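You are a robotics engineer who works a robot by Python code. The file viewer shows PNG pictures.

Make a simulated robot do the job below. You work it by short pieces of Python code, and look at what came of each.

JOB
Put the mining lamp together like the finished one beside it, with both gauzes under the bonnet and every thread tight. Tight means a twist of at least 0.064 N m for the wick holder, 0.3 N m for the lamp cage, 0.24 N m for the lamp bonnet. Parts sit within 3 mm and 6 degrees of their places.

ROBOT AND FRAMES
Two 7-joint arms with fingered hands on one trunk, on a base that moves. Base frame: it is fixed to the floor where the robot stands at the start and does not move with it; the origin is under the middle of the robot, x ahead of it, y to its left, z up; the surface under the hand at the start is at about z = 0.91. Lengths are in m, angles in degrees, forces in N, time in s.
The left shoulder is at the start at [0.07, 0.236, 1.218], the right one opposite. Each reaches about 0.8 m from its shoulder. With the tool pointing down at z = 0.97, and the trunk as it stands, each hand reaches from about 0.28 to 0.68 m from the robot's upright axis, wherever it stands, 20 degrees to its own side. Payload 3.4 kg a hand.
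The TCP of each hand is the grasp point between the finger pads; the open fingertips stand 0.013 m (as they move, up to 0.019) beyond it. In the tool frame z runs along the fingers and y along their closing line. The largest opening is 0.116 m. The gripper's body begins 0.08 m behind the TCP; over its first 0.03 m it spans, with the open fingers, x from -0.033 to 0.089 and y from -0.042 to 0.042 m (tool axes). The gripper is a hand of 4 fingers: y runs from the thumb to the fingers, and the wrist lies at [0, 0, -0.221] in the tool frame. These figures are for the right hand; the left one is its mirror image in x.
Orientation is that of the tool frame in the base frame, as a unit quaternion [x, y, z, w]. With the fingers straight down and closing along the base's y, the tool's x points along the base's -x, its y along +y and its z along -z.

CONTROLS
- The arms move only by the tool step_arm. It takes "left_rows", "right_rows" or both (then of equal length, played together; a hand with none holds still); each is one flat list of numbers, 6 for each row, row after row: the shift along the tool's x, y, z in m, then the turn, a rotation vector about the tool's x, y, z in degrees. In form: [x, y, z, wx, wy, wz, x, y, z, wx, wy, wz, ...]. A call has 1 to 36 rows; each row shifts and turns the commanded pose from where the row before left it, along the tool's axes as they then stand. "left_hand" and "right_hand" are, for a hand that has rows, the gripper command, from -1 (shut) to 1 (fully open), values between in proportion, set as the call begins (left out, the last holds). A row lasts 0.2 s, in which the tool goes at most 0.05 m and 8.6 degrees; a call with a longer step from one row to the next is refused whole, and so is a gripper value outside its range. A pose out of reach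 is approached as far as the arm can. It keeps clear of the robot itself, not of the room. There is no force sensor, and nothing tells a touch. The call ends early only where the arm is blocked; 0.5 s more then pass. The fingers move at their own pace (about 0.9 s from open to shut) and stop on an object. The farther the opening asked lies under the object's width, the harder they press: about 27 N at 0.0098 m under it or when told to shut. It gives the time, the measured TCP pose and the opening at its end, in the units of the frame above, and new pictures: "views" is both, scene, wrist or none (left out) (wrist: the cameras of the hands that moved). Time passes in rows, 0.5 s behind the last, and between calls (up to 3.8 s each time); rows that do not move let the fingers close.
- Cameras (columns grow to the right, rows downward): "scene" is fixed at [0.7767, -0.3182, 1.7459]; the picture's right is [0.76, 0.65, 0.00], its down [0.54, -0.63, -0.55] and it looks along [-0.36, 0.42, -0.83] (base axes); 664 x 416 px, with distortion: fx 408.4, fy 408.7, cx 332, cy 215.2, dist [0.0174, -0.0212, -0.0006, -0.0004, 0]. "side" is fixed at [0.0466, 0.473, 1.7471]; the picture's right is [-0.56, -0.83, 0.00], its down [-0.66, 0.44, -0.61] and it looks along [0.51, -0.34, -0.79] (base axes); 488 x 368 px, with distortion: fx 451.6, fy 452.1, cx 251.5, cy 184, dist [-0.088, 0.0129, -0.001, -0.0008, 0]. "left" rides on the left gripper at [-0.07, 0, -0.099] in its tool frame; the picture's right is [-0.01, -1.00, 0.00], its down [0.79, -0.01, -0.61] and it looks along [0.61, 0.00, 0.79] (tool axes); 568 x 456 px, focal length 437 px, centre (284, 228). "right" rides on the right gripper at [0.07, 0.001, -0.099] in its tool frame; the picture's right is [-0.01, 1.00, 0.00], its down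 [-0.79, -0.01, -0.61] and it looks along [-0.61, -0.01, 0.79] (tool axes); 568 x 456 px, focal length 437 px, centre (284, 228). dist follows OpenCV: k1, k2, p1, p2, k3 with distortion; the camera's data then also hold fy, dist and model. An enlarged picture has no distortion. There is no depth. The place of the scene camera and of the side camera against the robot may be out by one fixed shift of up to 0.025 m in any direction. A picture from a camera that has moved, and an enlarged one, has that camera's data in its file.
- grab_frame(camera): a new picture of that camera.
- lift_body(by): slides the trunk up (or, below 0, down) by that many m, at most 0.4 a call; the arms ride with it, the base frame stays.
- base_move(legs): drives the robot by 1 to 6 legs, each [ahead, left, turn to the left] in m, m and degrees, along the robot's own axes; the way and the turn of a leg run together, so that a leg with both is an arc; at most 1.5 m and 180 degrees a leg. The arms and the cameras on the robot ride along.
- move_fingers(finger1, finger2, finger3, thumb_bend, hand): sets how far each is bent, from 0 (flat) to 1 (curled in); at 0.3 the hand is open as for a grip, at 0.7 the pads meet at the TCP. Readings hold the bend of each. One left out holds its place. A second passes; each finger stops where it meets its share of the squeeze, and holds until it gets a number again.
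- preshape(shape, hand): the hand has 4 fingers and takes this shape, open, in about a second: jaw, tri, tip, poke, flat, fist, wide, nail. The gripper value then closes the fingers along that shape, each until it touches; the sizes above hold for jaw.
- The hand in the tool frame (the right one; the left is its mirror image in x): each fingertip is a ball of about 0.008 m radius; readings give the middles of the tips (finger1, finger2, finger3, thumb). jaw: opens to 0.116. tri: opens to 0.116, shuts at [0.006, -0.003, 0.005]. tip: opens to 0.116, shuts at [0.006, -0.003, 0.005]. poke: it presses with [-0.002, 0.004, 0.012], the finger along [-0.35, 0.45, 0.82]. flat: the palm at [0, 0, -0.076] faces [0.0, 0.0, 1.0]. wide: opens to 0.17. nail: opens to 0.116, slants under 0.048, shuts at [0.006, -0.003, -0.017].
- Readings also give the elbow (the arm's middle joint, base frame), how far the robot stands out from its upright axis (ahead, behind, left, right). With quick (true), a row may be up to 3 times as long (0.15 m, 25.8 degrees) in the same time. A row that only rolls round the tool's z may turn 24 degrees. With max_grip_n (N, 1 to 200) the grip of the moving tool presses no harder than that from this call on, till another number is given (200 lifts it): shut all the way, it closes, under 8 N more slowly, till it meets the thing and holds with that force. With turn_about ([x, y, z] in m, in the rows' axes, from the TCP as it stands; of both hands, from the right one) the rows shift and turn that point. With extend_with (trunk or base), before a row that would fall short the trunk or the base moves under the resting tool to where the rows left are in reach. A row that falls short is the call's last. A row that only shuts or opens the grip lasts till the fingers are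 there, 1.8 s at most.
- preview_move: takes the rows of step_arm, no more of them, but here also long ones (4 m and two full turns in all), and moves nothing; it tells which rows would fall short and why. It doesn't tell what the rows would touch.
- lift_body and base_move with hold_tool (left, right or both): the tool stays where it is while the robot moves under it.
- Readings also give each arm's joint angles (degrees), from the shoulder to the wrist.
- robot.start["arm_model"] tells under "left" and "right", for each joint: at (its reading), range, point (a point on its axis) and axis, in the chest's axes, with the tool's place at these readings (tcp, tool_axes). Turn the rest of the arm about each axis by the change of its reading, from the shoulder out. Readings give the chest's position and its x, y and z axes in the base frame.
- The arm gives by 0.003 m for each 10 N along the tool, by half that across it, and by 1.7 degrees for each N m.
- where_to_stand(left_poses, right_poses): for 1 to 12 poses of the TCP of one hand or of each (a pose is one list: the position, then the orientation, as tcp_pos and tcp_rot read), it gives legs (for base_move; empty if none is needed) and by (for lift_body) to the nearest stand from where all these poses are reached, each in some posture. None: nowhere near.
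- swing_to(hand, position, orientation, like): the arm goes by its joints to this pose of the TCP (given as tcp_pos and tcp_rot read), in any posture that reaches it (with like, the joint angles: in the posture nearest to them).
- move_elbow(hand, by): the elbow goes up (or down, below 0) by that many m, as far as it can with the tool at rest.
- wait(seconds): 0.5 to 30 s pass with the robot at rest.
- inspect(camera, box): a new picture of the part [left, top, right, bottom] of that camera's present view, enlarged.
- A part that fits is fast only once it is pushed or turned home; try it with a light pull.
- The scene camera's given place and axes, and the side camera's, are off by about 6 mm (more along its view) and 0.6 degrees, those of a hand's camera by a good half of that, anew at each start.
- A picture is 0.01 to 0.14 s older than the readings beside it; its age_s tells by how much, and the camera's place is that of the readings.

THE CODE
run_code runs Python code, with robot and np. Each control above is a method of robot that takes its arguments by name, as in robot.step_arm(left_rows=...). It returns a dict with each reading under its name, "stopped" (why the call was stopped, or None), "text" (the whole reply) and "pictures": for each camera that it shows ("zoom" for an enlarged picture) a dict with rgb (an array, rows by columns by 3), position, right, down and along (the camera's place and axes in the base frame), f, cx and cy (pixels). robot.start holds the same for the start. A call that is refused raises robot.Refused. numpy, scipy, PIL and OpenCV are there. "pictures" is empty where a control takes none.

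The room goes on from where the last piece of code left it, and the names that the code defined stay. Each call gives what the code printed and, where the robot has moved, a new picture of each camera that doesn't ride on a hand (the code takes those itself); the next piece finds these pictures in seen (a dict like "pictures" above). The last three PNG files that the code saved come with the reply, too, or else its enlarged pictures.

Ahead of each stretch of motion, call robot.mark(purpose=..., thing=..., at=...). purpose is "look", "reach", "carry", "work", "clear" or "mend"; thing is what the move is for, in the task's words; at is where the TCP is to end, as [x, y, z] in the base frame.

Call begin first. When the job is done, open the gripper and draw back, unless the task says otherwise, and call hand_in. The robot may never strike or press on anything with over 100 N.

Request:
begin()

```text
The code runs in /workdir/runs/start0.
time: 0.0
left_tcp_pos: [0.3896, 0.3263, 1.1685]
left_tcp_rot: [-0.001, 1.0, -0.001, 0.0]
left_gripper_width: 0.1157
left_shape: jaw
left_bend: [0.3, 0.3, 0.3, 0.3]
left_fingertips: [[-0.0195, 0.0661, 0.0046], [0.0195, 0.0663, 0.0047], [0.0193, -0.0668, 0.0047], [-0.0189, -0.0655, 0.0055]]
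left_joint angles: [-11.3, 118.2, 30.3, 111.8, 122.0, -94.2, 123.4]
left_elbow: [0.1236, 0.4711, 1.3542]
right_tcp_pos: [0.3484, -0.0027, 1.2533]
right_tcp_rot: [0.0, 1.0, -0.001, -0.001]
right_gripper_width: 0.1159
right_shape: jaw
right_bend: [0.3, 0.3, 0.3, 0.3]
right_fingertips: [[0.0186, 0.0658, 0.0053], [-0.0189, 0.0659, 0.0045], [-0.0194, -0.0664, 0.0045], [0.0197, -0.0657, 0.0053]]
right_joint angles: [131.8, 17.1, -88.5, 91.8, -49.1, 101.3, 169.5]
right_elbow: [0.272, -0.2878, 1.3985]
trunk travel left (down, up): [-0.725, 0.215]
robot x, y, heading: [0.0018, 0.0008, 0.0]
stands out: [0.486, 0.263, 0.548, 0.345]
chest position: [0.0029, 0.0013, 1.2186]
chest axes: [[1.0, 0.0, -0.0021], [0.0, 1.0, -0.0011], [0.0021, 0.0011, 1.0]]
at 0 s; pictures: scene, side
```

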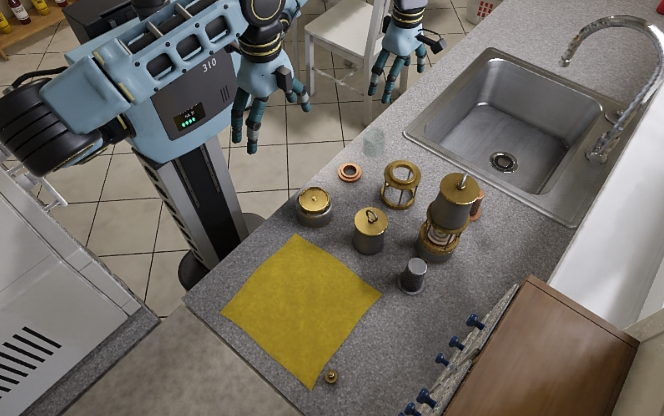

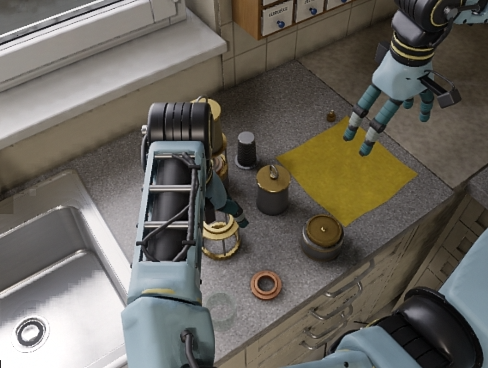

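```python
import numpy as np, cv2
from PIL import Image
print(robot.start.keys())
for k,v in robot.start['pictures'].items():
    print(k,{a:b for a,b in v.items() if a!='rgb'})
r=robot.inspect(camera='scene',box=[280,110,500,310])
Image.fromarray(r['pictures']['zoom']['rgb']).save('a.png')
print({a:b for a,b in r['pictures']['zoom'].items() if a!='rgb'}, r['pictures']['zoom']['rgb'].shape)
r=robot.inspect(camera='side',box=[180,80,380,340])
Image.fromarray(r['pictures']['zoom']['rgb']).save('b.png')
print(robot.start['arm_model'])
```

```text
dict_keys(['stopped', 'text', 'time', 'left_tcp_pos', 'left_tcp_rot', 'left_gripper_width', 'left_shape', 'left_bend', 'left_fingertips', 'left_joint angles', 'left_elbow', 'right_tcp_pos', 'right_tcp_rot', 'right_gripper_width', 'right_shape', 'right_bend', 'right_fingertips', 'right_joint angles', 'right_elbow', 'trunk travel left (down, up)', 'robot x, y, heading', 'stands out', 'chest position', 'chest axes', 'pictures', 'arm_model'])
scene {'position': array([ 0.7767, -0.3182,  1.7459]), 'right': array([0.7607, 0.6491, 0.    ]), 'down': array([ 0.5403, -0.6332, -0.5543]), 'along': array([-0.3598,  0.4216, -0.8323]), 'f': 408.4, 'cx': 332.0, 'cy': 215.2, 'fy': 408.7, 'dist': array([ 0.0174, -0.0212, -0.0006, -0.0004,  0.    ]), 'model': 'radial', 'age_s': 0.12}
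right {'position': array([ 0.279 , -0.0029,  1.3528]), 'right': array([ 1.05e-02,  1.00e+00, -7.00e-04]), 'down': array([ 0.7958, -0.0079,  0.6055]), 'along': array([ 0.6054, -0.007 , -0.7959]), 'f': 437.2, 'cx': 284.0, 'cy': 228.0, 'age_s': 0.114}
left {'position': array([0.4624, 0.3261, 1.2675]), 'right': array([ 1.040e-02, -9.999e-01, -3.000e-04]), 'down': array([-0.7938, -0.0084,  0.6081]), 'along': array([-0.6081, -0.0061, -0.7939]), 'f': 437.2, 'cx': 284.0, 'cy': 228.0, 'age_s': 0.083}
side {'position': array([0.0466, 0.473 , 1.7471]), 'right': array([-0.555 , -0.8318,  0.    ]), 'down': array([-0.6598,  0.4403, -0.6089]), 'along': array([ 0.5065, -0.338 , -0.7932]), 'f': 451.6, 'cx': 251.5, 'cy': 184.0, 'fy': 452.1, 'dist': array([-0.088 ,  0.0129, -0.001 , -0.0008,  0.    ]), 'model': 'radial', 'age_s': 0.096}
{'position': array([ 0.7767, -0.3182,  1.7459]), 'right': array([0.7607, 0.6491, 0.    ]), 'down': array([ 0.5403, -0.6332, -0.5543]), 'along': array([-0.3598,  0.4216, -0.8323]), 'f': 849.1, 'cx': 211.6, 'cy': 218.1, 'age_s': 0.12} (415, 664, 3)
{'left': {'at': [-11.3, 118.23, 30.28, 111.79, 122.03, -94.25, 123.45], 'range': [[-66.0, 170.0], [-23.0, 147.0], [-147.0, 147.0], [2.0, 144.0], [-164.0, 164.0], [-115.0, 115.0], [-172.0, 172.0]], 'point': [[0.0674, 0.1678, 0.0004], [0.0674, 0.2347, 0.0005], [0.0749, 0.3069, 0.0387], [0.1192, 0.4687, 0.1354], [0.2125, 0.4363, 0.1581], [0.3843, 0.323, 0.1738], [0.3845, 0.3231, 0.1188]], 'axis': [[0.0, -1.0, -0.0011], [0.981, 0.0002, -0.1939], [-0.0917, -0.8805, -0.4651], [0.3472, 0.4095, -0.8437], [-0.8325, 0.5487, -0.0763], [-0.5501, -0.8351, -0.0031], [-0.0036, -0.0014, 1.0]], 'slides': [False, False, False, False, False, False, False], 'tcp': [0.3851, 0.3233, -0.0476], 'tool_axes': [[-1.0, -0.0012, -0.0036], [-0.0012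, 1.0, 0.0013], [0.0036, 0.0014, -1.0]]}, 'right': {'at': [131.78, 17.14, -88.48, 91.85, -49.06, 101.25, 169.51], 'range': [[-66.0, 170.0], [-23.0, 147.0], [-147.0, 147.0], [2.0, 144.0], [-164.0, 164.0], [-115.0, 115.0], [-172.0, 172.0]], 'point': [[0.0674, -0.1706, 0.0], [0.0674, -0.2375, 0.0], [0.1258, -0.2617, 0.0523], [0.2677, -0.2909, 0.1806], [0.3056, -0.2049, 0.2182], [0.3424, -0.0059, 0.2589], [0.3426, -0.0058, 0.2039]], 'axis': [[0.0, -1.0, -0.0011], [0.6678, 0.0009, -0.7443], [0.7113, -0.2954, 0.6378], [-0.6734, -0.0262, 0.7388], [0.1785, 0.964, 0.1969], [-0.9832, 0.1826, -0.0027], [0.003, 0.0013, -1.0]], 'slides': [False, False, False, False, False, False, False], 'tcp': [0.3431, -0.0056, 0.0375], 'tool_axes': [[-1.0, 0.0005, -0.003], [0.0005, 1.0, 0.0013], [0.003, 0.0013, -1.0]]}}
at 0 s; pictures: a.png, b.png
```

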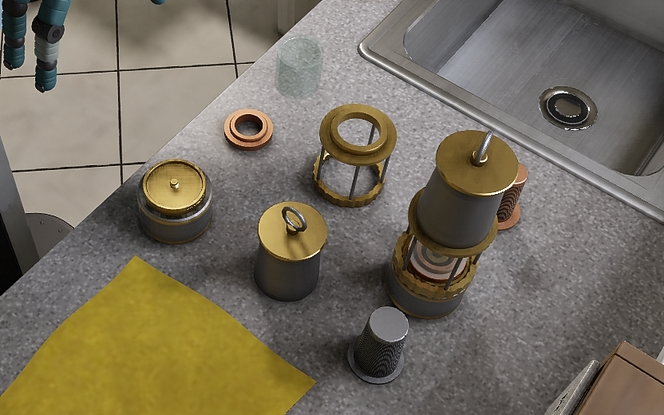

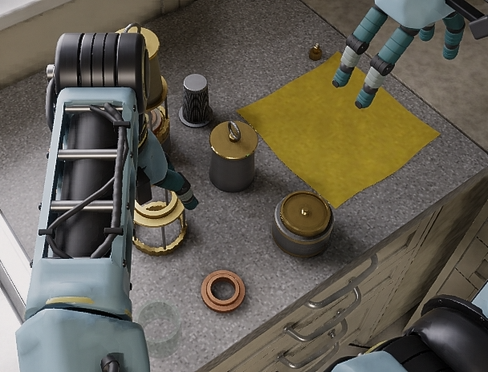

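```python
def zoom(cam,box,name=None,scale=1):
    r=robot.inspect(camera=cam,box=[int(b) for b in box])
    p=r['pictures']['zoom']
    if name:
        im=Image.fromarray(p['rgb'])
        if scale!=1: im=im.resize((int(im.width*scale),int(im.height*scale)),Image.LANCZOS)
        im.save(name)
    return p
Z={}
Z['s1']=zoom('scene',[400,165,510,275],'a.png',2)
Z['s2']=zoom('scene',[285,150,395,240],'b.png',2)
Z['s3']=zoom('scene',[300,355,365,400],'c.png',1.5)
```

```text
at 0 s; pictures: a.png, b.png, c.png
```

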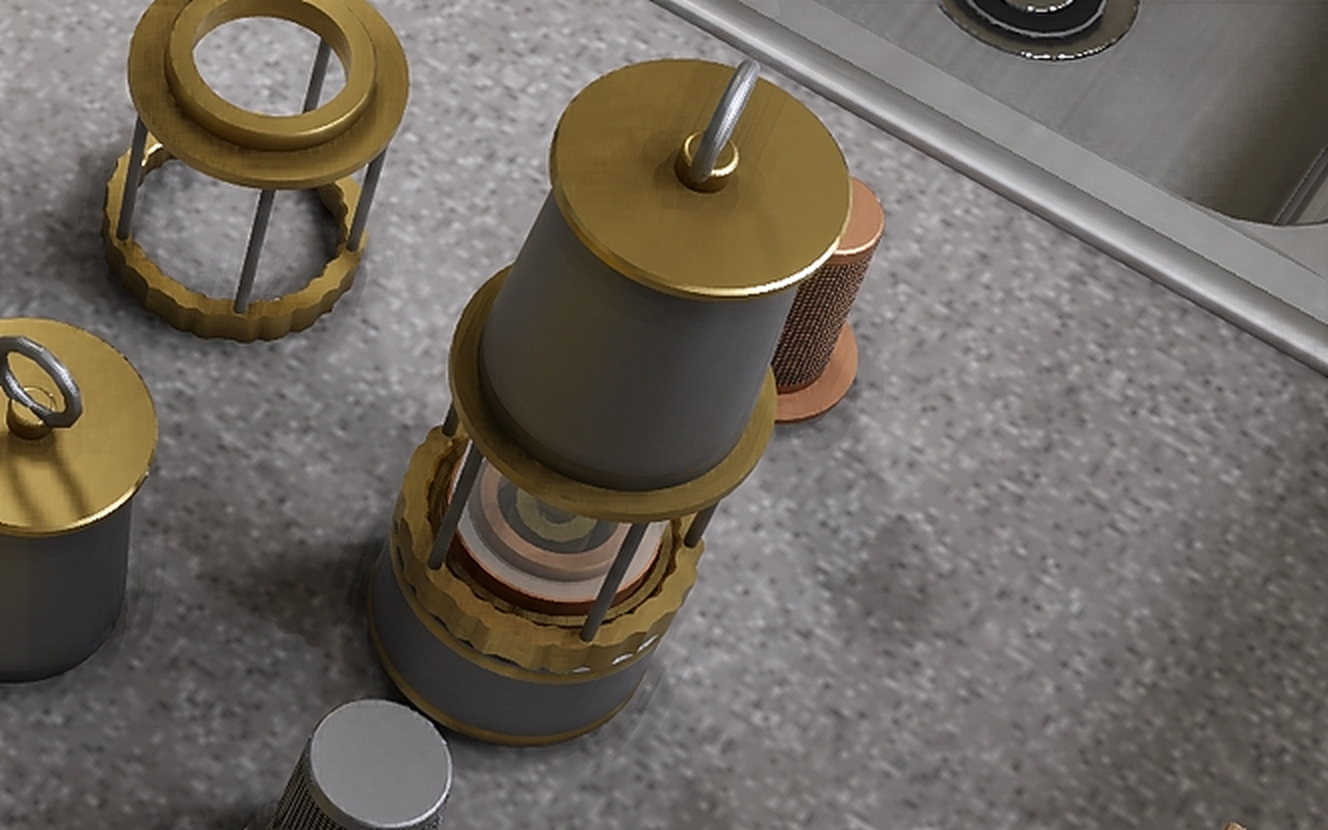

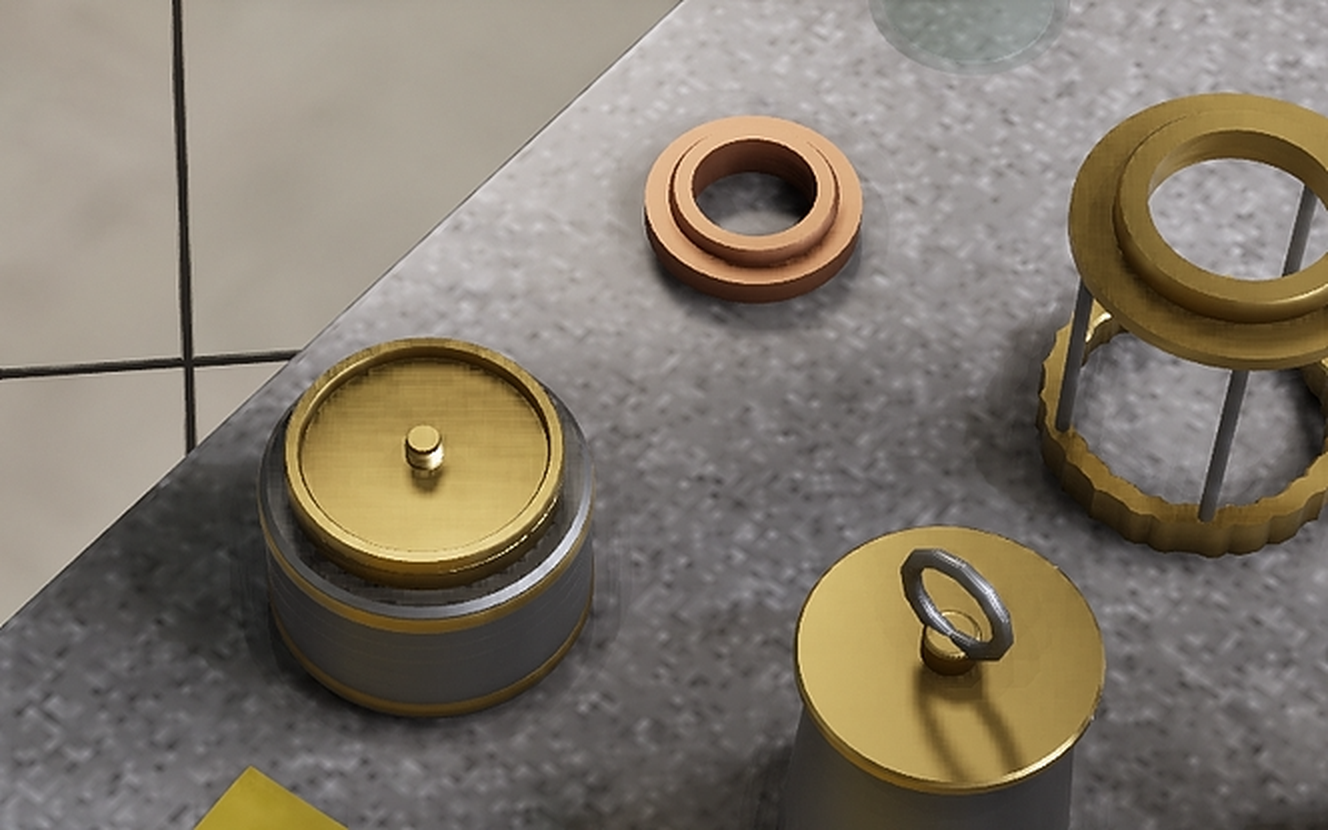

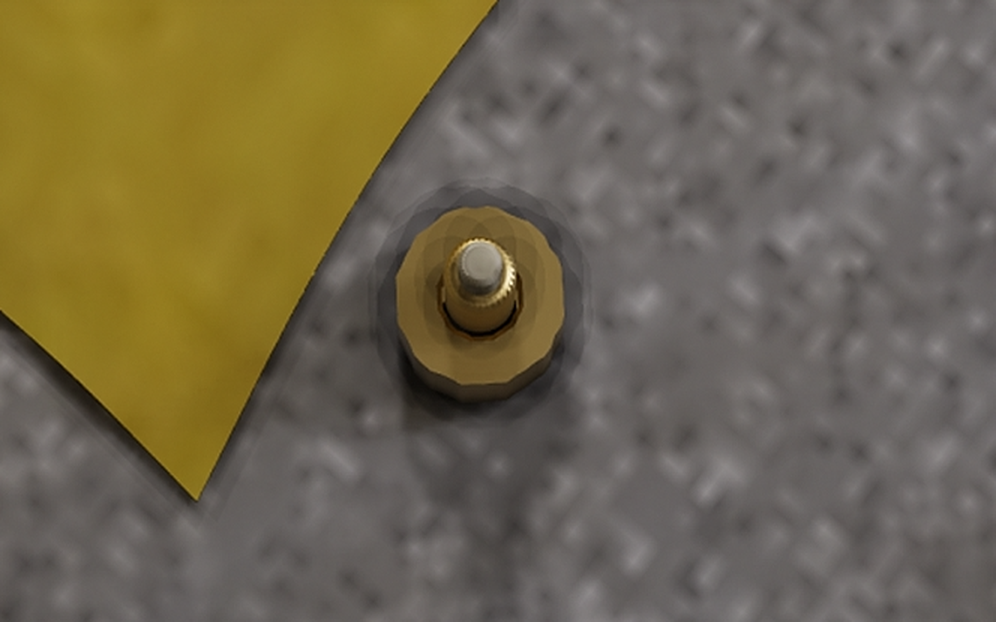

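```python
for c,n in (('left','a.png'),('right','b.png')):
    r=robot.grab_frame(camera=c)
    p=r['pictures'][c]; Z[c+'0']=p
    Image.fromarray(p['rgb']).resize((1136,912),Image.LANCZOS).save(n)
```

```text
at 0 s; pictures: a.png, b.png
```

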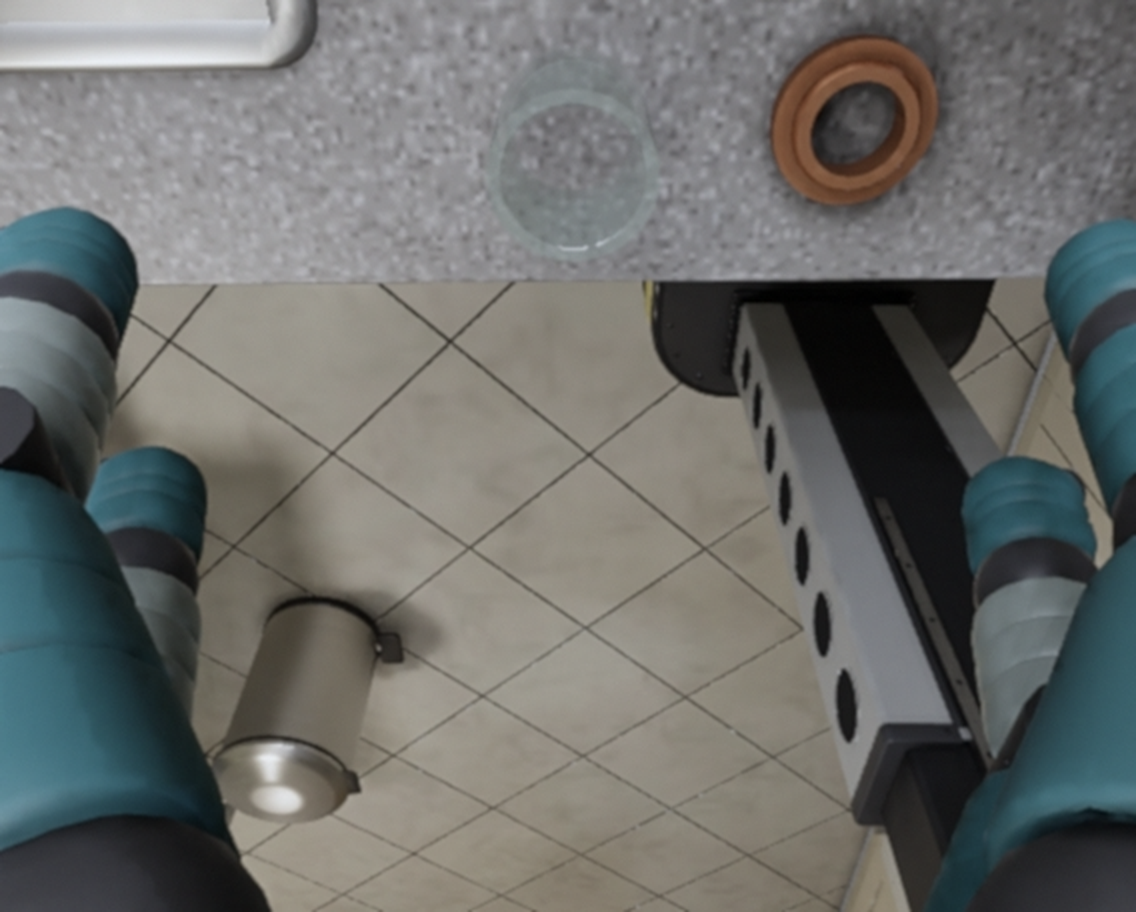

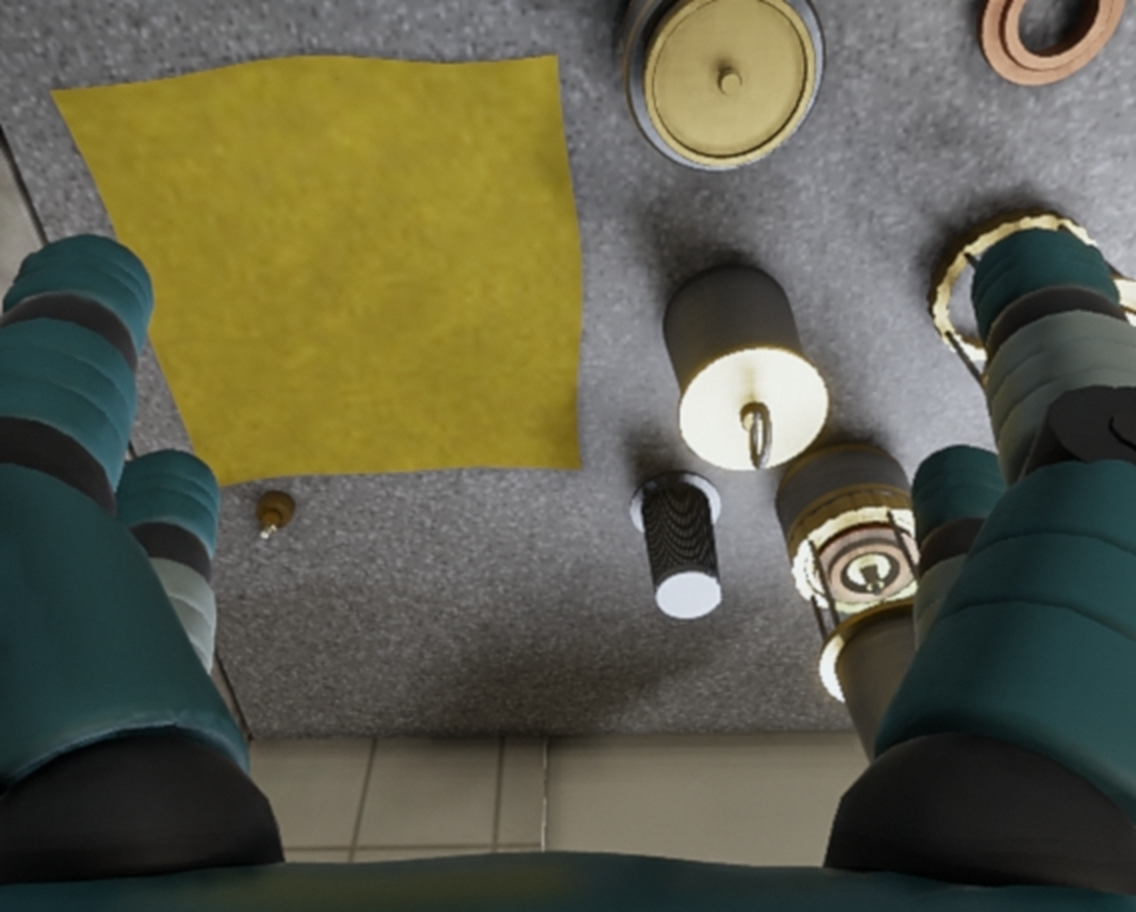

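```python
Z['r_ves']=zoom('right',[300,0,425,100],'a.png',2)
Z['r_lamp']=zoom('right',[300,200,480,360],'b.png',2)
Z['r_wick']=zoom('right',[95,220,185,292],'c.png',2)
for k in ('r_ves','r_lamp','r_wick'): print({a:b for a,b in Z[k].items() if a!='rgb'},Z[k]['rgb'].shape)
```

```text
{'position': array([ 0.279 , -0.0029,  1.3528]), 'right': array([ 1.05e-02,  1.00e+00, -7.00e-04]), 'down': array([ 0.7958, -0.0079,  0.6055]), 'along': array([ 0.6054, -0.007 , -0.7959]), 'f': 1986.8, 'cx': -72.7, 'cy': 1036.0, 'age_s': 0.114} (456, 568, 3)
{'position': array([ 0.279 , -0.0029,  1.3528]), 'right': array([ 1.05e-02,  1.00e+00, -7.00e-04]), 'down': array([ 0.7958, -0.0079,  0.6055]), 'along': array([ 0.6054, -0.007 , -0.7959]), 'f': 1246.1, 'cx': -18.1, 'cy': 79.8, 'age_s': 0.114} (456, 568, 3)
{'position': array([ 0.279 , -0.0029,  1.3528]), 'right': array([ 1.05e-02,  1.00e+00, -7.00e-04]), 'down': array([ 0.7958, -0.0079,  0.6055]), 'along': array([ 0.6054, -0.007 , -0.7959]), 'f': 2759.4, 'cx': 1192.8, 'cy': 51.3, 'age_s': 0.114} (456, 568, 3)
at 0 s; pictures: a.png, b.png, c.png
```

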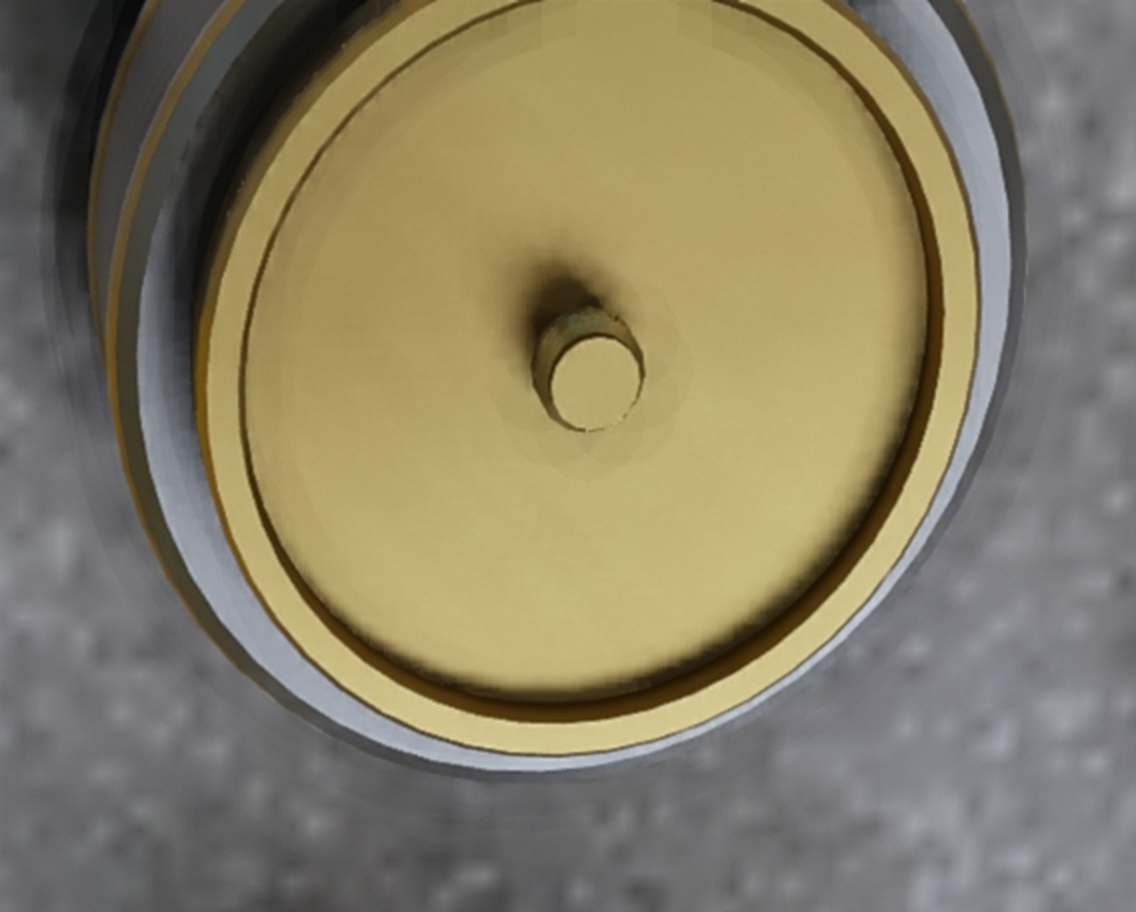

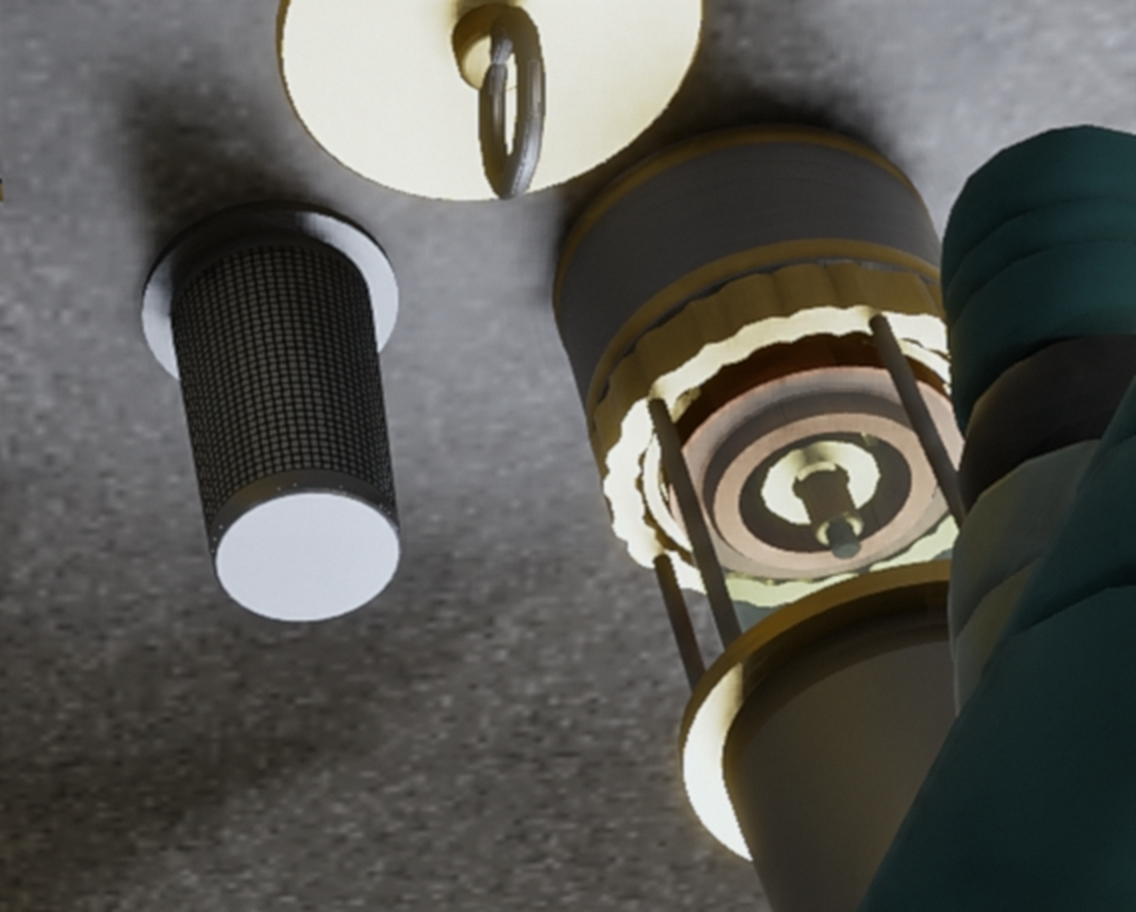

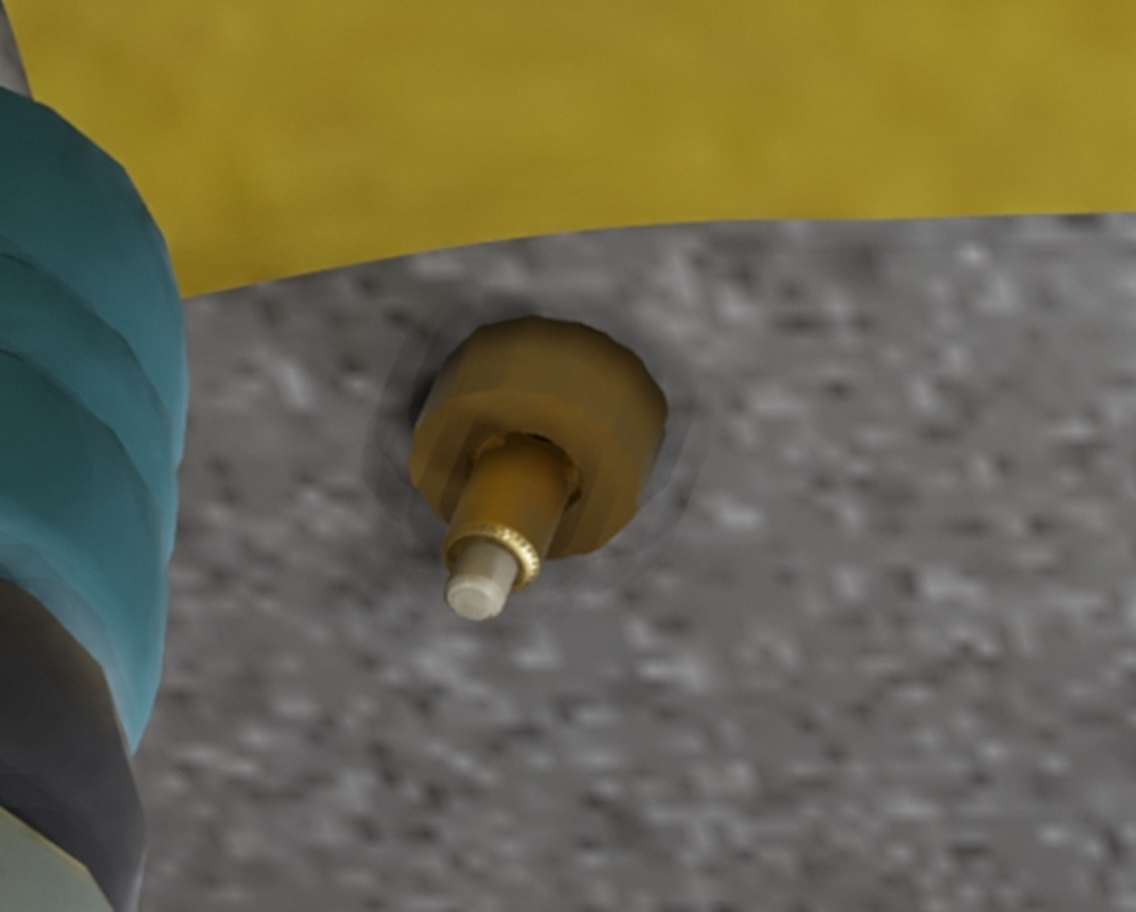

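```python
from scipy.spatial.transform import Rotation as Rot
from scipy.optimize import least_squares
def camR(p):
    M=np.array([p['right'],p['down'],p['along']],float)
    U,S,Vt=np.linalg.svd(M); return U@Vt
def ray(p,u,v):
    if 'dist' in p:
        K=np.array([[p['f'],0,p['cx']],[0,p['fy'],p['cy']],[0,0,1]])
        x,y=cv2.undistortPoints(np.array([[[u,v]]],float),K,np.array(p['dist']))[0,0]
    else: x,y=(u-p['cx'])/p['f'],(v-p['cy'])/p['f']
    d=camR(p).T@np.array([x,y,1.]); return np.array(p['position'],float),d/np.linalg.norm(d)
def proj(p,X):
    X=np.atleast_2d(X); c=(X-p['position'])@camR(p).T
    x=c[:,0]/c[:,2]; y=c[:,1]/c[:,2]
    if 'dist' in p:
        k1,k2,p1,p2,k3=p['dist']; r2=x*x+y*y; k=1+k1*r2+k2*r2*r2+k3*r2**3
        x,y=x*k+2*p1*x*y+p2*(r2+2*x*x), y*k+p1*(r2+2*y*y)+2*p2*x*y
        return np.c_[p['f']*x+p['cx'],p['fy']*y+p['cy']]
    return np.c_[p['f']*x+p['cx'],p['f']*y+p['cy']]
def onz(p,u,v,z):
    o,d=ray(p,u,v); return o+d*(z-o[2])/d[2]
def tri(obs):
    A=np.zeros((3,3));b=np.zeros(3);rs=[ray(*o) for o in obs]
    for o,d in rs:
        M=np.eye(3)-np.outer(d,d);A+=M;b+=M@o
    X=np.linalg.solve(A,b)
    return X,[round(float(np.linalg.norm(np.cross(X-o,d))),4) for o,d in rs]
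np.set_printoptions(precision=4,suppress=True,linewidth=150)
S0=robot.start['pictures']
print('stud',tri([(Z['s2'],423/2,438/2),(Z['r_ves'],596/2,383/2)]))
print('stud3',tri([(Z['s2'],423/2,438/2),(Z['r_ves'],596/2,383/2),(S0['side'],322.5,229)]))
print('wick',tri([(Z['s3'],480/1.5,263/1.5),(Z['r_wick'],474/2,597/2)]))
print('gauze steel top',tri([(Z['s1'],381/2,763/2),(Z['r_lamp'],308/2,556/2)]))
print('gauze steel top',tri([(Z['s1'],381/2,763/2),(Z['r_lamp'],308/2,556/2),(S0['side'],246,138)]))
print('ring',tri([(Z['s2'],755/2,188/2),(Z['left0'],858/2,127/2),(S0['side'],266,284)]))
Z['d_ves']=zoom('side',[285,205,365,265],'a.png',2)
Z['d_ring']=zoom('side',[195,255,295,340],'b.png',2)
Z['d_bon']=zoom('side',[200,110,310,225],'c.png',2)
```

```text
stud (array([0.3788, 0.0708, 0.9792]), [0.0095, 0.0095])
stud3 (array([0.3754, 0.0775, 0.9633]), [0.0099, 0.013, 0.006])
wick (array([ 0.6561, -0.1916,  0.943 ]), [0.0085, 0.0085])
gauze steel top (array([0.6634, 0.0724, 0.992 ]), [0.0088, 0.0088])
gauze steel top (array([0.6628, 0.077 , 0.9821]), [0.0091, 0.0119, 0.0079])
ring (array([0.3595, 0.2281, 0.9238]), [0.0094, 0.0138, 0.0116])
at 0 s; pictures: a.png, b.png, c.png
```

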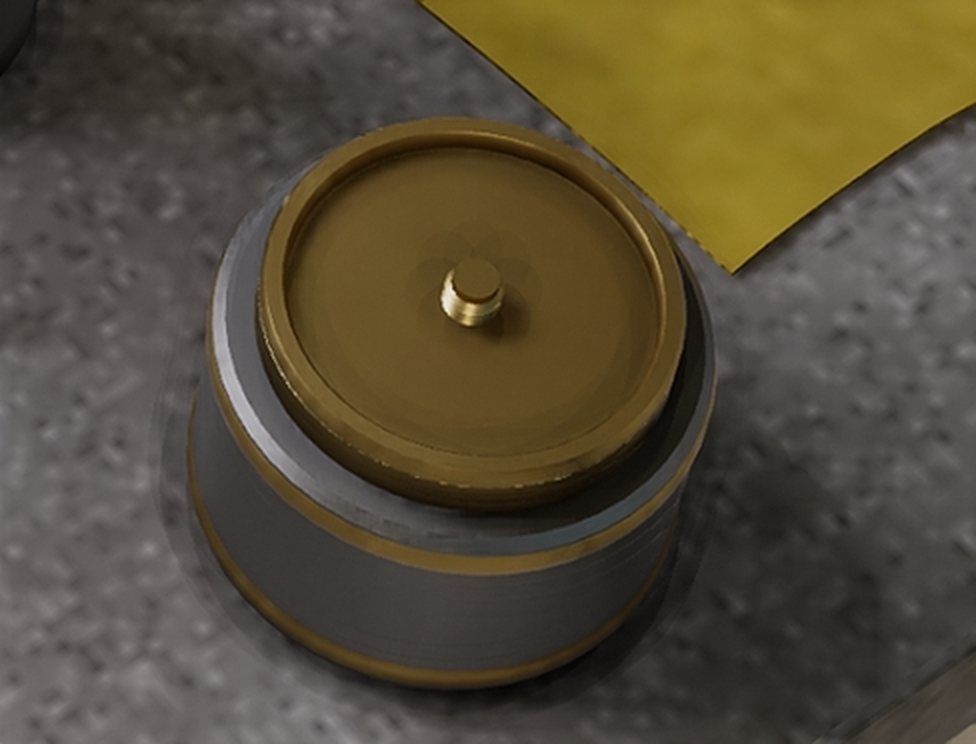

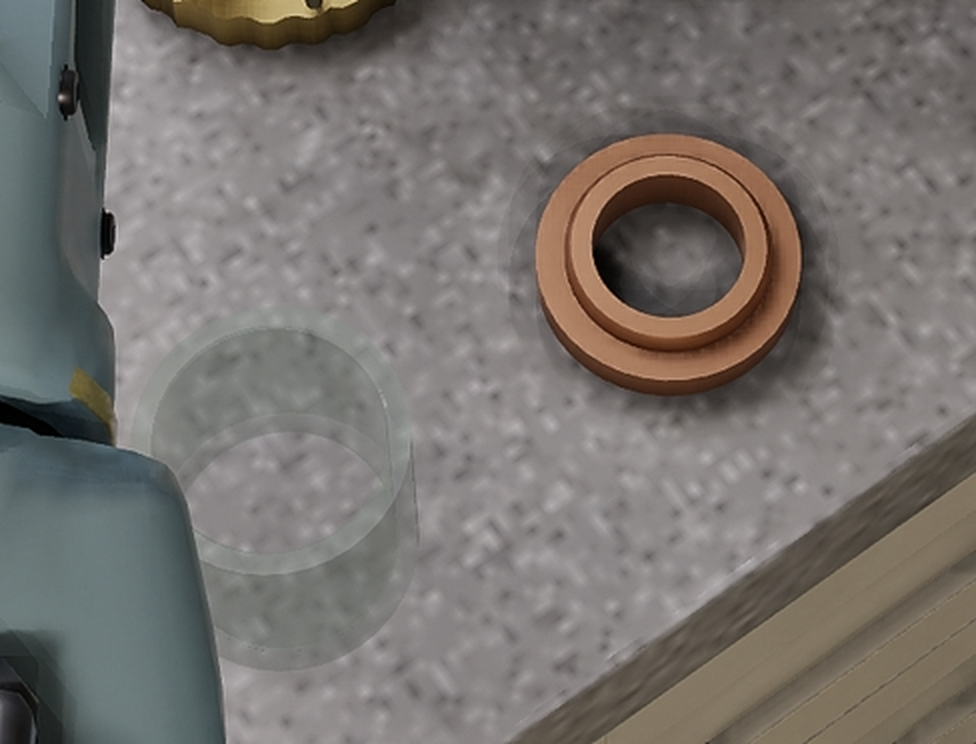

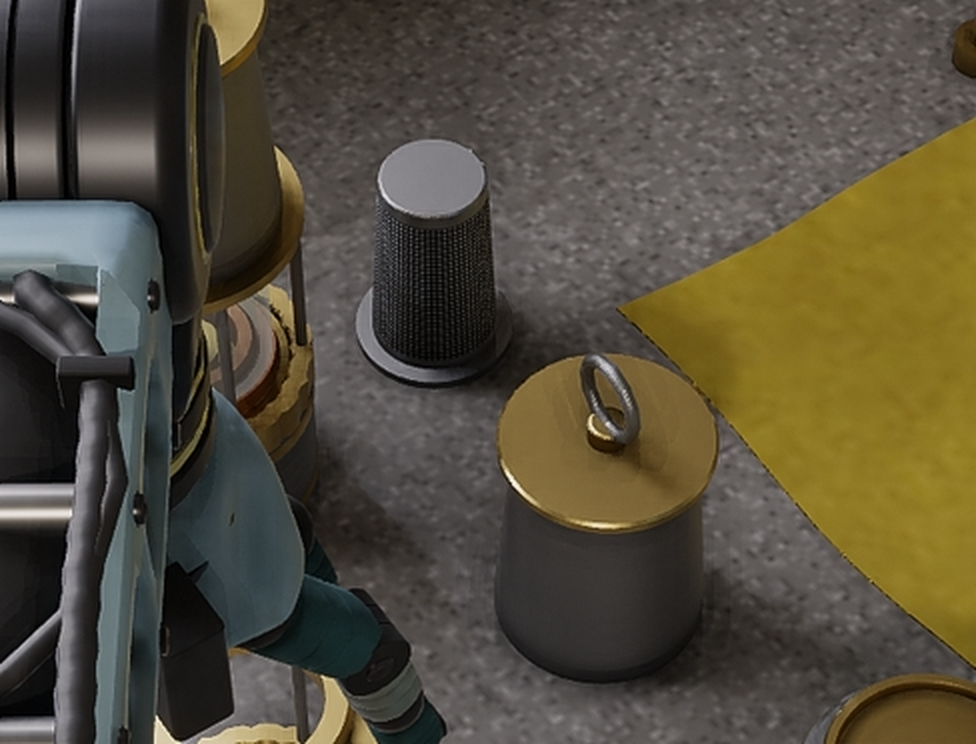

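```python
import time, pickle
def tiles(cam,x0,y0,x1,y1,mag):
    W,H={'scene':(664,416),'side':(488,368),'left':(568,456),'right':(568,456)}[cam]
    w,h=W/mag,H/mag
    nx=max(1,int(np.ceil((x1-x0-w)/(w*0.92)))+1); ny=max(1,int(np.ceil((y1-y0-h)/(h*0.92)))+1)
    out=[]
    for a in np.linspace(x0,max(x0,x1-w),nx):
        for b in np.linspace(y0,max(y0,y1-h),ny):
            p=zoom(cam,[a,b,min(W,a+w),min(H,b+h)]); p['cam']=cam; out.append(p)
    return out
def mosaic(ts):
    # one big pinhole picture out of tiles of the same camera pose
    f=np.median([t['f'] for t in ts])
    xs=[];ys=[]
    for t in ts:
        h,w=t['rgb'].shape[:2]
        xs+=[(-t['cx'])/t['f']*f,(w-t['cx'])/t['f']*f]; ys+=[(-t['cy'])/t['f']*f,(h-t['cy'])/t['f']*f]
    cx,cy=-np.floor(min(xs)),-np.floor(min(ys)); W=int(max(xs)+cx)+1;H=int(max(ys)+cy)+1
    big=np.zeros((H,W,3),np.uint8)
    for t in ts:
        s=f/t['f']; M=np.array([[s,0,cx-s*t['cx']+0.5*(s-1)],[0,s,cy-s*t['cy']+0.5*(s-1)]])
        im=cv2.warpAffine(t['rgb'],M,(W,H),flags=cv2.INTER_CUBIC)
        m=np.zeros(t['rgb'].shape[:2],np.uint8); m[3:-3,3:-3]=1
        m=cv2.warpAffine(m,M,(W,H),flags=cv2.INTER_NEAREST)>0
        big[m]=im[m]
    p={k:ts[0][k] for k in ('position','right','down','along','cam')}
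    p.update(f=f,cx=cx,cy=cy,rgb=big); return p
t0=time.time()
M0={}
M0['scene']=mosaic(tiles('scene',190,60,590,416,6)); print(time.time()-t0)
M0['side']=mosaic(tiles('side',120,60,460,368,6)); print(time.time()-t0)
M0['right']=mosaic(tiles('right',0,0,568,380,3)); print(time.time()-t0)
M0['left']=mosaic(tiles('left',0,0,568,150,3)); print(time.time()-t0)
for k,p in M0.items(): print(k,p['rgb'].shape,p['f'],p['cx'],p['cy'])
Image.fromarray(M0['scene']['rgb']).resize((1200,1068)).save('a.png')
```

```text
20.438864707946777
40.3600914478302
48.154789447784424
50.93535017967224
scene (2131, 2404, 3) 2446.8 856.0 929.0
side (1882, 2076, 3) 2663.85 799.0 757.0
right (1141, 1704, 3) 1311.7 852.0 684.0
left (458, 1704, 3) 1311.7 852.0 684.0
at 0 s; pictures: a.png
```

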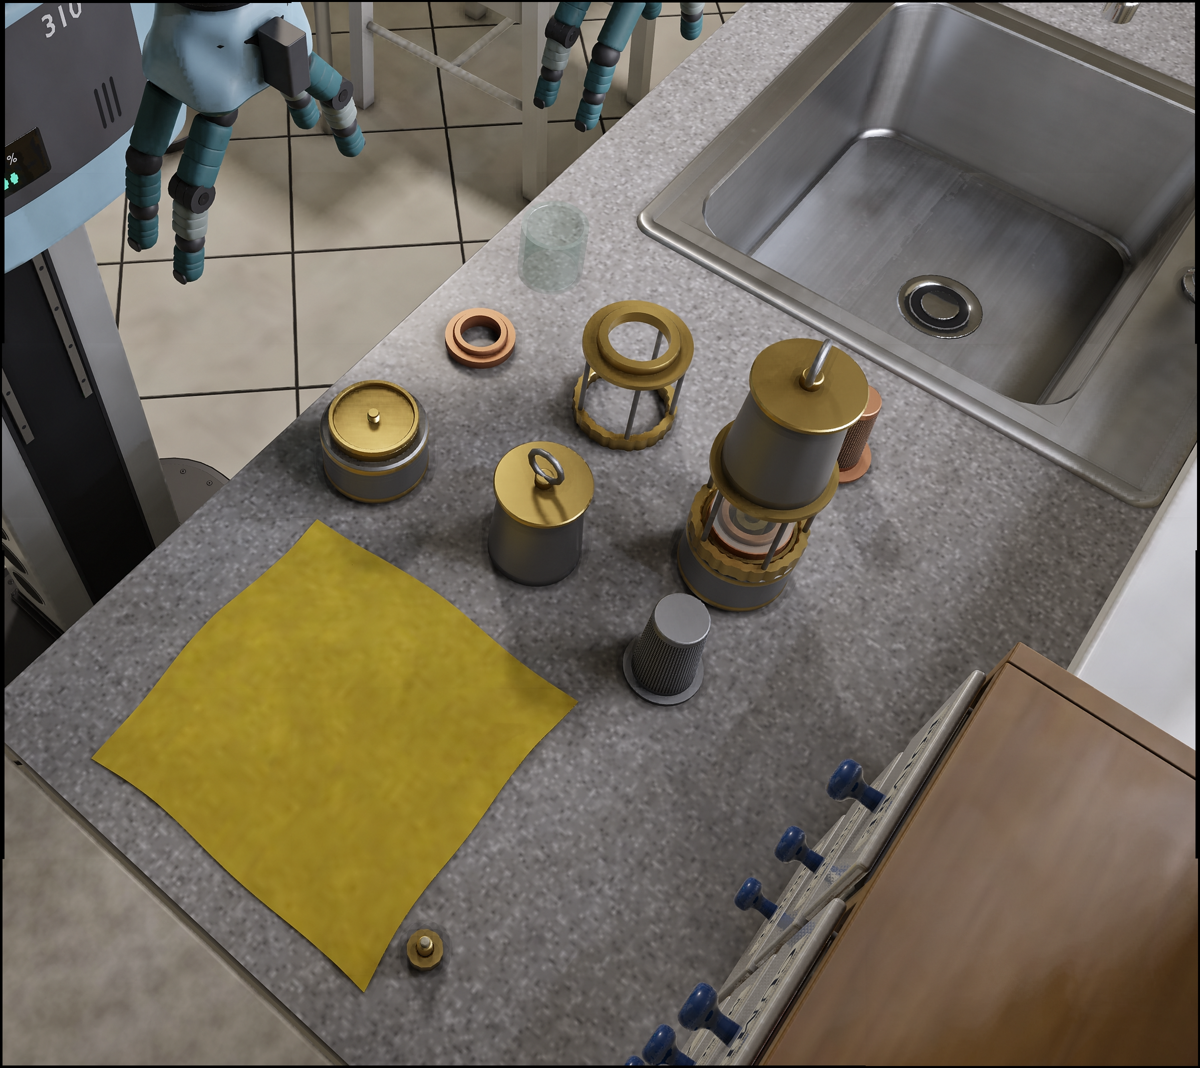

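```python
def corr(p,d):
    # camera p corrected by d=[dx,dy,dz (camera axes), rotvec (camera axes)]
    R=camR(p); q=dict(p); q['position']=np.array(p['position'])+R.T@d[:3]
    R2=Rot.from_rotvec(d[3:]).as_matrix().T@R
    q['right'],q['down'],q['along']=R2; return q
def rect(p,z,x0,x1,y0,y1,res):
    xs=np.arange(x0,x1,res);ys=np.arange(y0,y1,res)
    X,Y=np.meshgrid(xs,ys,indexing='ij')
    P=np.c_[X.ravel(),Y.ravel(),np.full(X.size,z)]
    uv=proj(p,P)-0.5
    bad=((P-p['position'])@camR(p)[2])<0.02; uv[bad]=-10
    return cv2.remap(p['rgb'],uv[:,0].reshape(X.shape).astype(np.float32),uv[:,1].reshape(X.shape).astype(np.float32),cv2.INTER_LINEAR)
def hp(im,s1=1.2,s2=7):
    g=cv2.cvtColor(im,cv2.COLOR_RGB2GRAY).astype(np.float32)
    b=cv2.GaussianBlur(g,(0,0),s2)
    return np.clip((cv2.GaussianBlur(g,(0,0),s1)-b)/(b+10),-0.2,0.2)
def cmask(im):
    f=cv2.GaussianBlur(im,(0,0),2).astype(float); mx=f.max(2);mn=f.min(2)
    return ((mx-mn)/(mx+1)<0.14)&(mx>35)
BOX=(0.29,0.90,-0.26,0.45);RES=0.0005
def match(pa,pb,z=0.91,box=BOX,srch=60,half=36,step=40,thr=0.55):
    A=rect(pa,z,*box,RES);B=rect(pb,z,*box,RES)
    a,b=hp(A),hp(B);ma,mb=cmask(A),cmask(B);out=[]
    for i in range(half,a.shape[0]-half,step):
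        for j in range(half,a.shape[1]-half,step):
            if ma[i-half:i+half,j-half:j+half].mean()<0.98: continue
            T=a[i-half:i+half+1,j-half:j+half+1]
            i0,j0=max(0,i-half-srch),max(0,j-half-srch)
            W=b[i0:i+half+srch+1,j0:j+half+srch+1]
            if W.shape[0]<=T.shape[0]+2 or W.shape[1]<=T.shape[1]+2: continue
            c=cv2.matchTemplate(W,T,cv2.TM_CCOEFF_NORMED)
            k,l=np.unravel_index(c.argmax(),c.shape)
            if c[k,l]<thr or k in(0,c.shape[0]-1) or l in (0,c.shape[1]-1): continue
            c2=c.copy(); c2[max(0,k-6):k+7,max(0,l-6):l+7]=0
            if c2.max()>0.65*c[k,l]: continue
            dk=0.5*(c[k-1,l]-c[k+1,l])/(c[k-1,l]-2*c[k,l]+c[k+1,l]); dl=0.5*(c[k,l-1]-c[k,l+1])/(c[k,l-1]-2*c[k,l]+c[k,l+1])
            Pa=np.array([box[0]+i*RES,box[2]+j*RES,z]);Pb=np.array([box[0]+(i0+half+k+dk)*RES,box[2]+(j0+half+l+dl)*RES,z])
            out.append((proj(pa,Pa)[0],proj(pb,Pb)[0],Pa,Pb,c[k,l]))
    return out
MT={}
for a,b in (('scene','side'),('scene','right'),('scene','left'),('side','right'),('side','left')):
    MT[a,b]=match(M0[a],M0[b],srch=70)
    d=np.array([m[3]-m[2] for m in MT[a,b]])
    print(a,b,len(d),np.median(d,0) if len(d) else '',d.std(0) if len(d) else '')
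Image.fromarray(np.hstack([rect(M0[k],0.91,*BOX,0.001) for k in ('scene','right')])).save('a.png')
```

```text
scene side 145 [-0.0168  0.0048  0.    ] [0.0051 0.0038 0.    ]
scene right 121 [-0.007  -0.0166  0.    ] [0.0073 0.0096 0.    ]
scene left 27 [-0.0078 -0.0192  0.    ] [0.008 0.003 0.   ]
side right 95 [ 0.0101 -0.0219  0.    ] [0.0134 0.0156 0.    ]
side left 26 [ 0.0075 -0.0207  0.    ] [0.0063 0.0089 0.    ]
at 0 s; pictures: a.png
```

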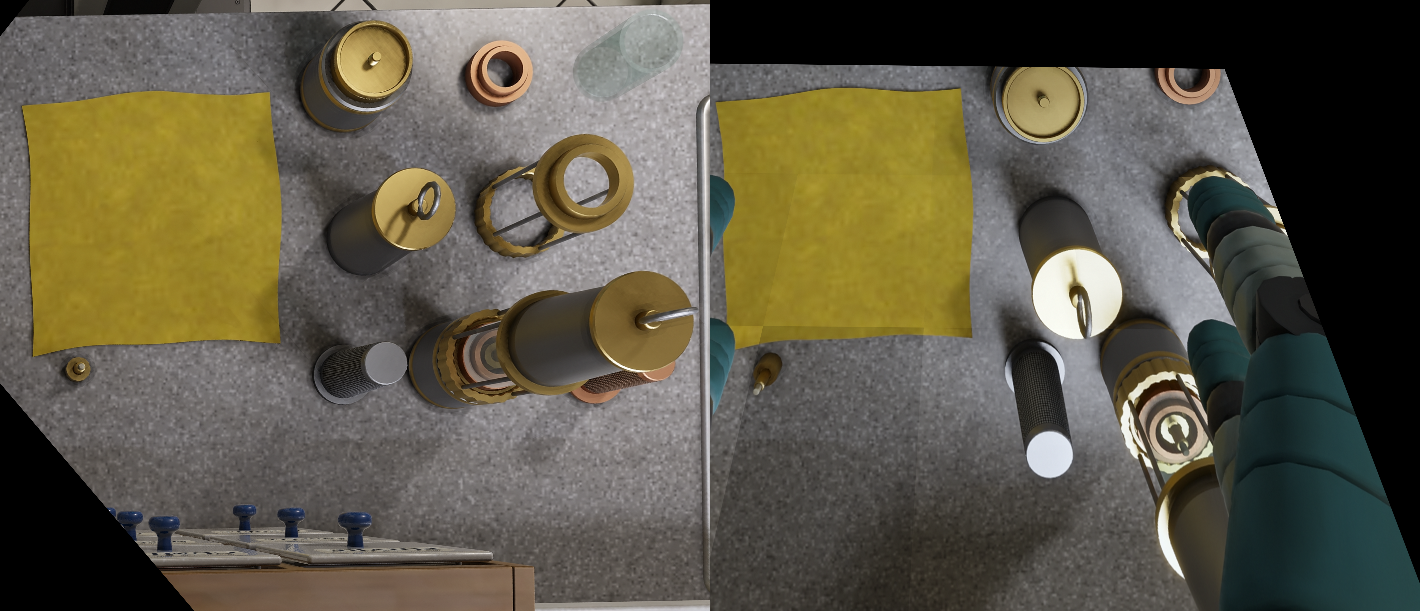

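```python
def rays(p,uv):
    uv=np.atleast_2d(uv)
    d=np.c_[(uv[:,0]-p['cx'])/p['f'],(uv[:,1]-p['cy'])/p['f'],np.ones(len(uv))]@camR(p)
    return d/np.linalg.norm(d,axis=1)[:,None]
def onzs(p,uv,z):
    d=rays(p,uv);o=np.array(p['position']);return o+d*((z-o[2])/d[:,2])[:,None]
CN=['scene','side','right','left']
def ba_res(x,MT):
    D={c:x[6*i:6*i+6] for i,c in enumerate(CN)}; z=x[24]; sh=x[25:28]
    C={c:corr(M0[c],D[c]) for c in CN}; r=[]
    for (a,b),ms in MT.items():
        if not len(ms): continue
        ua=np.array([m[0] for m in ms]);ub=np.array([m[1] for m in ms])
        e=(onzs(C[a],ua,z)-onzs(C[b],ub,z))[:,:2].ravel()/0.0004
        r.append(np.sign(e)*np.sqrt(2*np.log1p(e*e/2)))
    for c in ('scene','side'):
        r.append((C[c]['position']-M0[c]['position']-sh)/0.005); r.append(D[c][3:]/np.radians(0.5))
    for c in ('right','left'):
        r.append(D[c][:3]/0.003); r.append(D[c][3:]/np.radians(0.3))
    r.append(sh/0.014); r.append([(z-0.91)/0.004])
    return np.concatenate(r)
MT0={k:[m for m in v if np.linalg.norm((m[3]-m[2])-np.median([n[3]-n[2] for n in v],0))<0.012] for k,v in MT.items()}
x0=np.zeros(28);x0[24]=0.91
s=least_squares(ba_res,x0,args=(MT0,),x_scale=0.001)
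def rep(x):
    for i,c in enumerate(CN): print(c,x[6*i:6*i+3],np.degrees(x[6*i+3:6*i+6]),corr(M0[c],x[6*i:6*i+6])['position']-M0[c]['position'])
    print(x[24:])
rep(s.x);xb=s.x
C={c:corr(M0[c],xb[6*i:6*i+6]) for i,c in enumerate(CN)}
MT2={}
for a,b in MT:
    MT2[a,b]=match(C[a],C[b],z=xb[24],srch=16,step=30)
    d=np.array([m[3]-m[2] for m in MT2[a,b]]); print(a,b,len(d),np.median(d,0),np.median(abs(d),0))
s=least_squares(ba_res,xb,args=(MT2,),x_scale=0.001);xb=s.x;rep(xb)
C={c:corr(M0[c],xb[6*i:6*i+6]) for i,c in enumerate(CN)};ZT=xb[24]
for (a,b),ms in MT2.items():
    e=onzs(C[a],np.array([m[0] for m in ms]),ZT)-onzs(C[b],np.array([m[1] for m in ms]),ZT); print(a,b,np.median(abs(e),0))
print(np.sqrt(np.diag(np.linalg.inv(s.jac.T@s.jac))))
```

```text
scene [-0.0154  0.0068 -0.0074] [-0.1208 -0.0024 -0.3094] [-0.0054 -0.0174  0.0024]
side [ 0.0114 -0.0157  0.0012] [ 0.0407 -0.068   0.0675] [ 0.0047 -0.0168  0.0086]
right [ 0.0003  0.0037 -0.004 ] [ 0.2485  0.042  -0.1298] [0.0005 0.0003 0.0054]
left [-0.0005 -0.0027  0.0043] [ 0.0969 -0.159  -0.1664] [-0.0005  0.0005 -0.0051]
[ 0.909  -0.0003 -0.0161  0.0052]
scene side 263 [-0.  0.  0.] [0.0001 0.0001 0.    ]
scene right 195 [-0.  0.  0.] [0. 0. 0.]
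scene left 48 [0. 0. 0.] [0. 0. 0.]
side right 123 [-0.  0.  0.] [0. 0. 0.]
side left 37 [0. 0. 0.] [0. 0. 0.]
scene [-0.0156  0.0066 -0.0071] [-0.1245  0.0071 -0.3054] [-0.0058 -0.0173  0.0023]
side [ 0.0112 -0.0156  0.0013] [ 0.0387 -0.0571  0.0737] [ 0.0048 -0.0166  0.0084]
right [ 0.0003  0.0037 -0.0041] [ 0.2622  0.0475 -0.1236] [0.0005 0.0003 0.0055]
left [-0.0004 -0.0027  0.0044] [ 0.071  -0.1621 -0.1803] [-0.0005  0.0004 -0.0051]
[ 0.909  -0.0005 -0.0159  0.005 ]
scene side [0.0001 0.0001 0.    ]
scene right [0. 0. 0.]
scene left [0.0001 0.     0.    ]
side right [0. 0. 0.]
side left [0.0001 0.     0.    ]
[0.0028 0.0024 0.0044 0.0003 0.0016 0.0023 0.0025 0.0021 0.0039 0.0003 0.0017 0.0022 0.0023 0.0021 0.0022 0.0005 0.0017 0.0022 0.0023 0.0022 0.002
 0.0035 0.0024 0.0024 0.0025 0.004  0.004  0.0046]
at 0 s; pictures: none, as the robot has not moved
```

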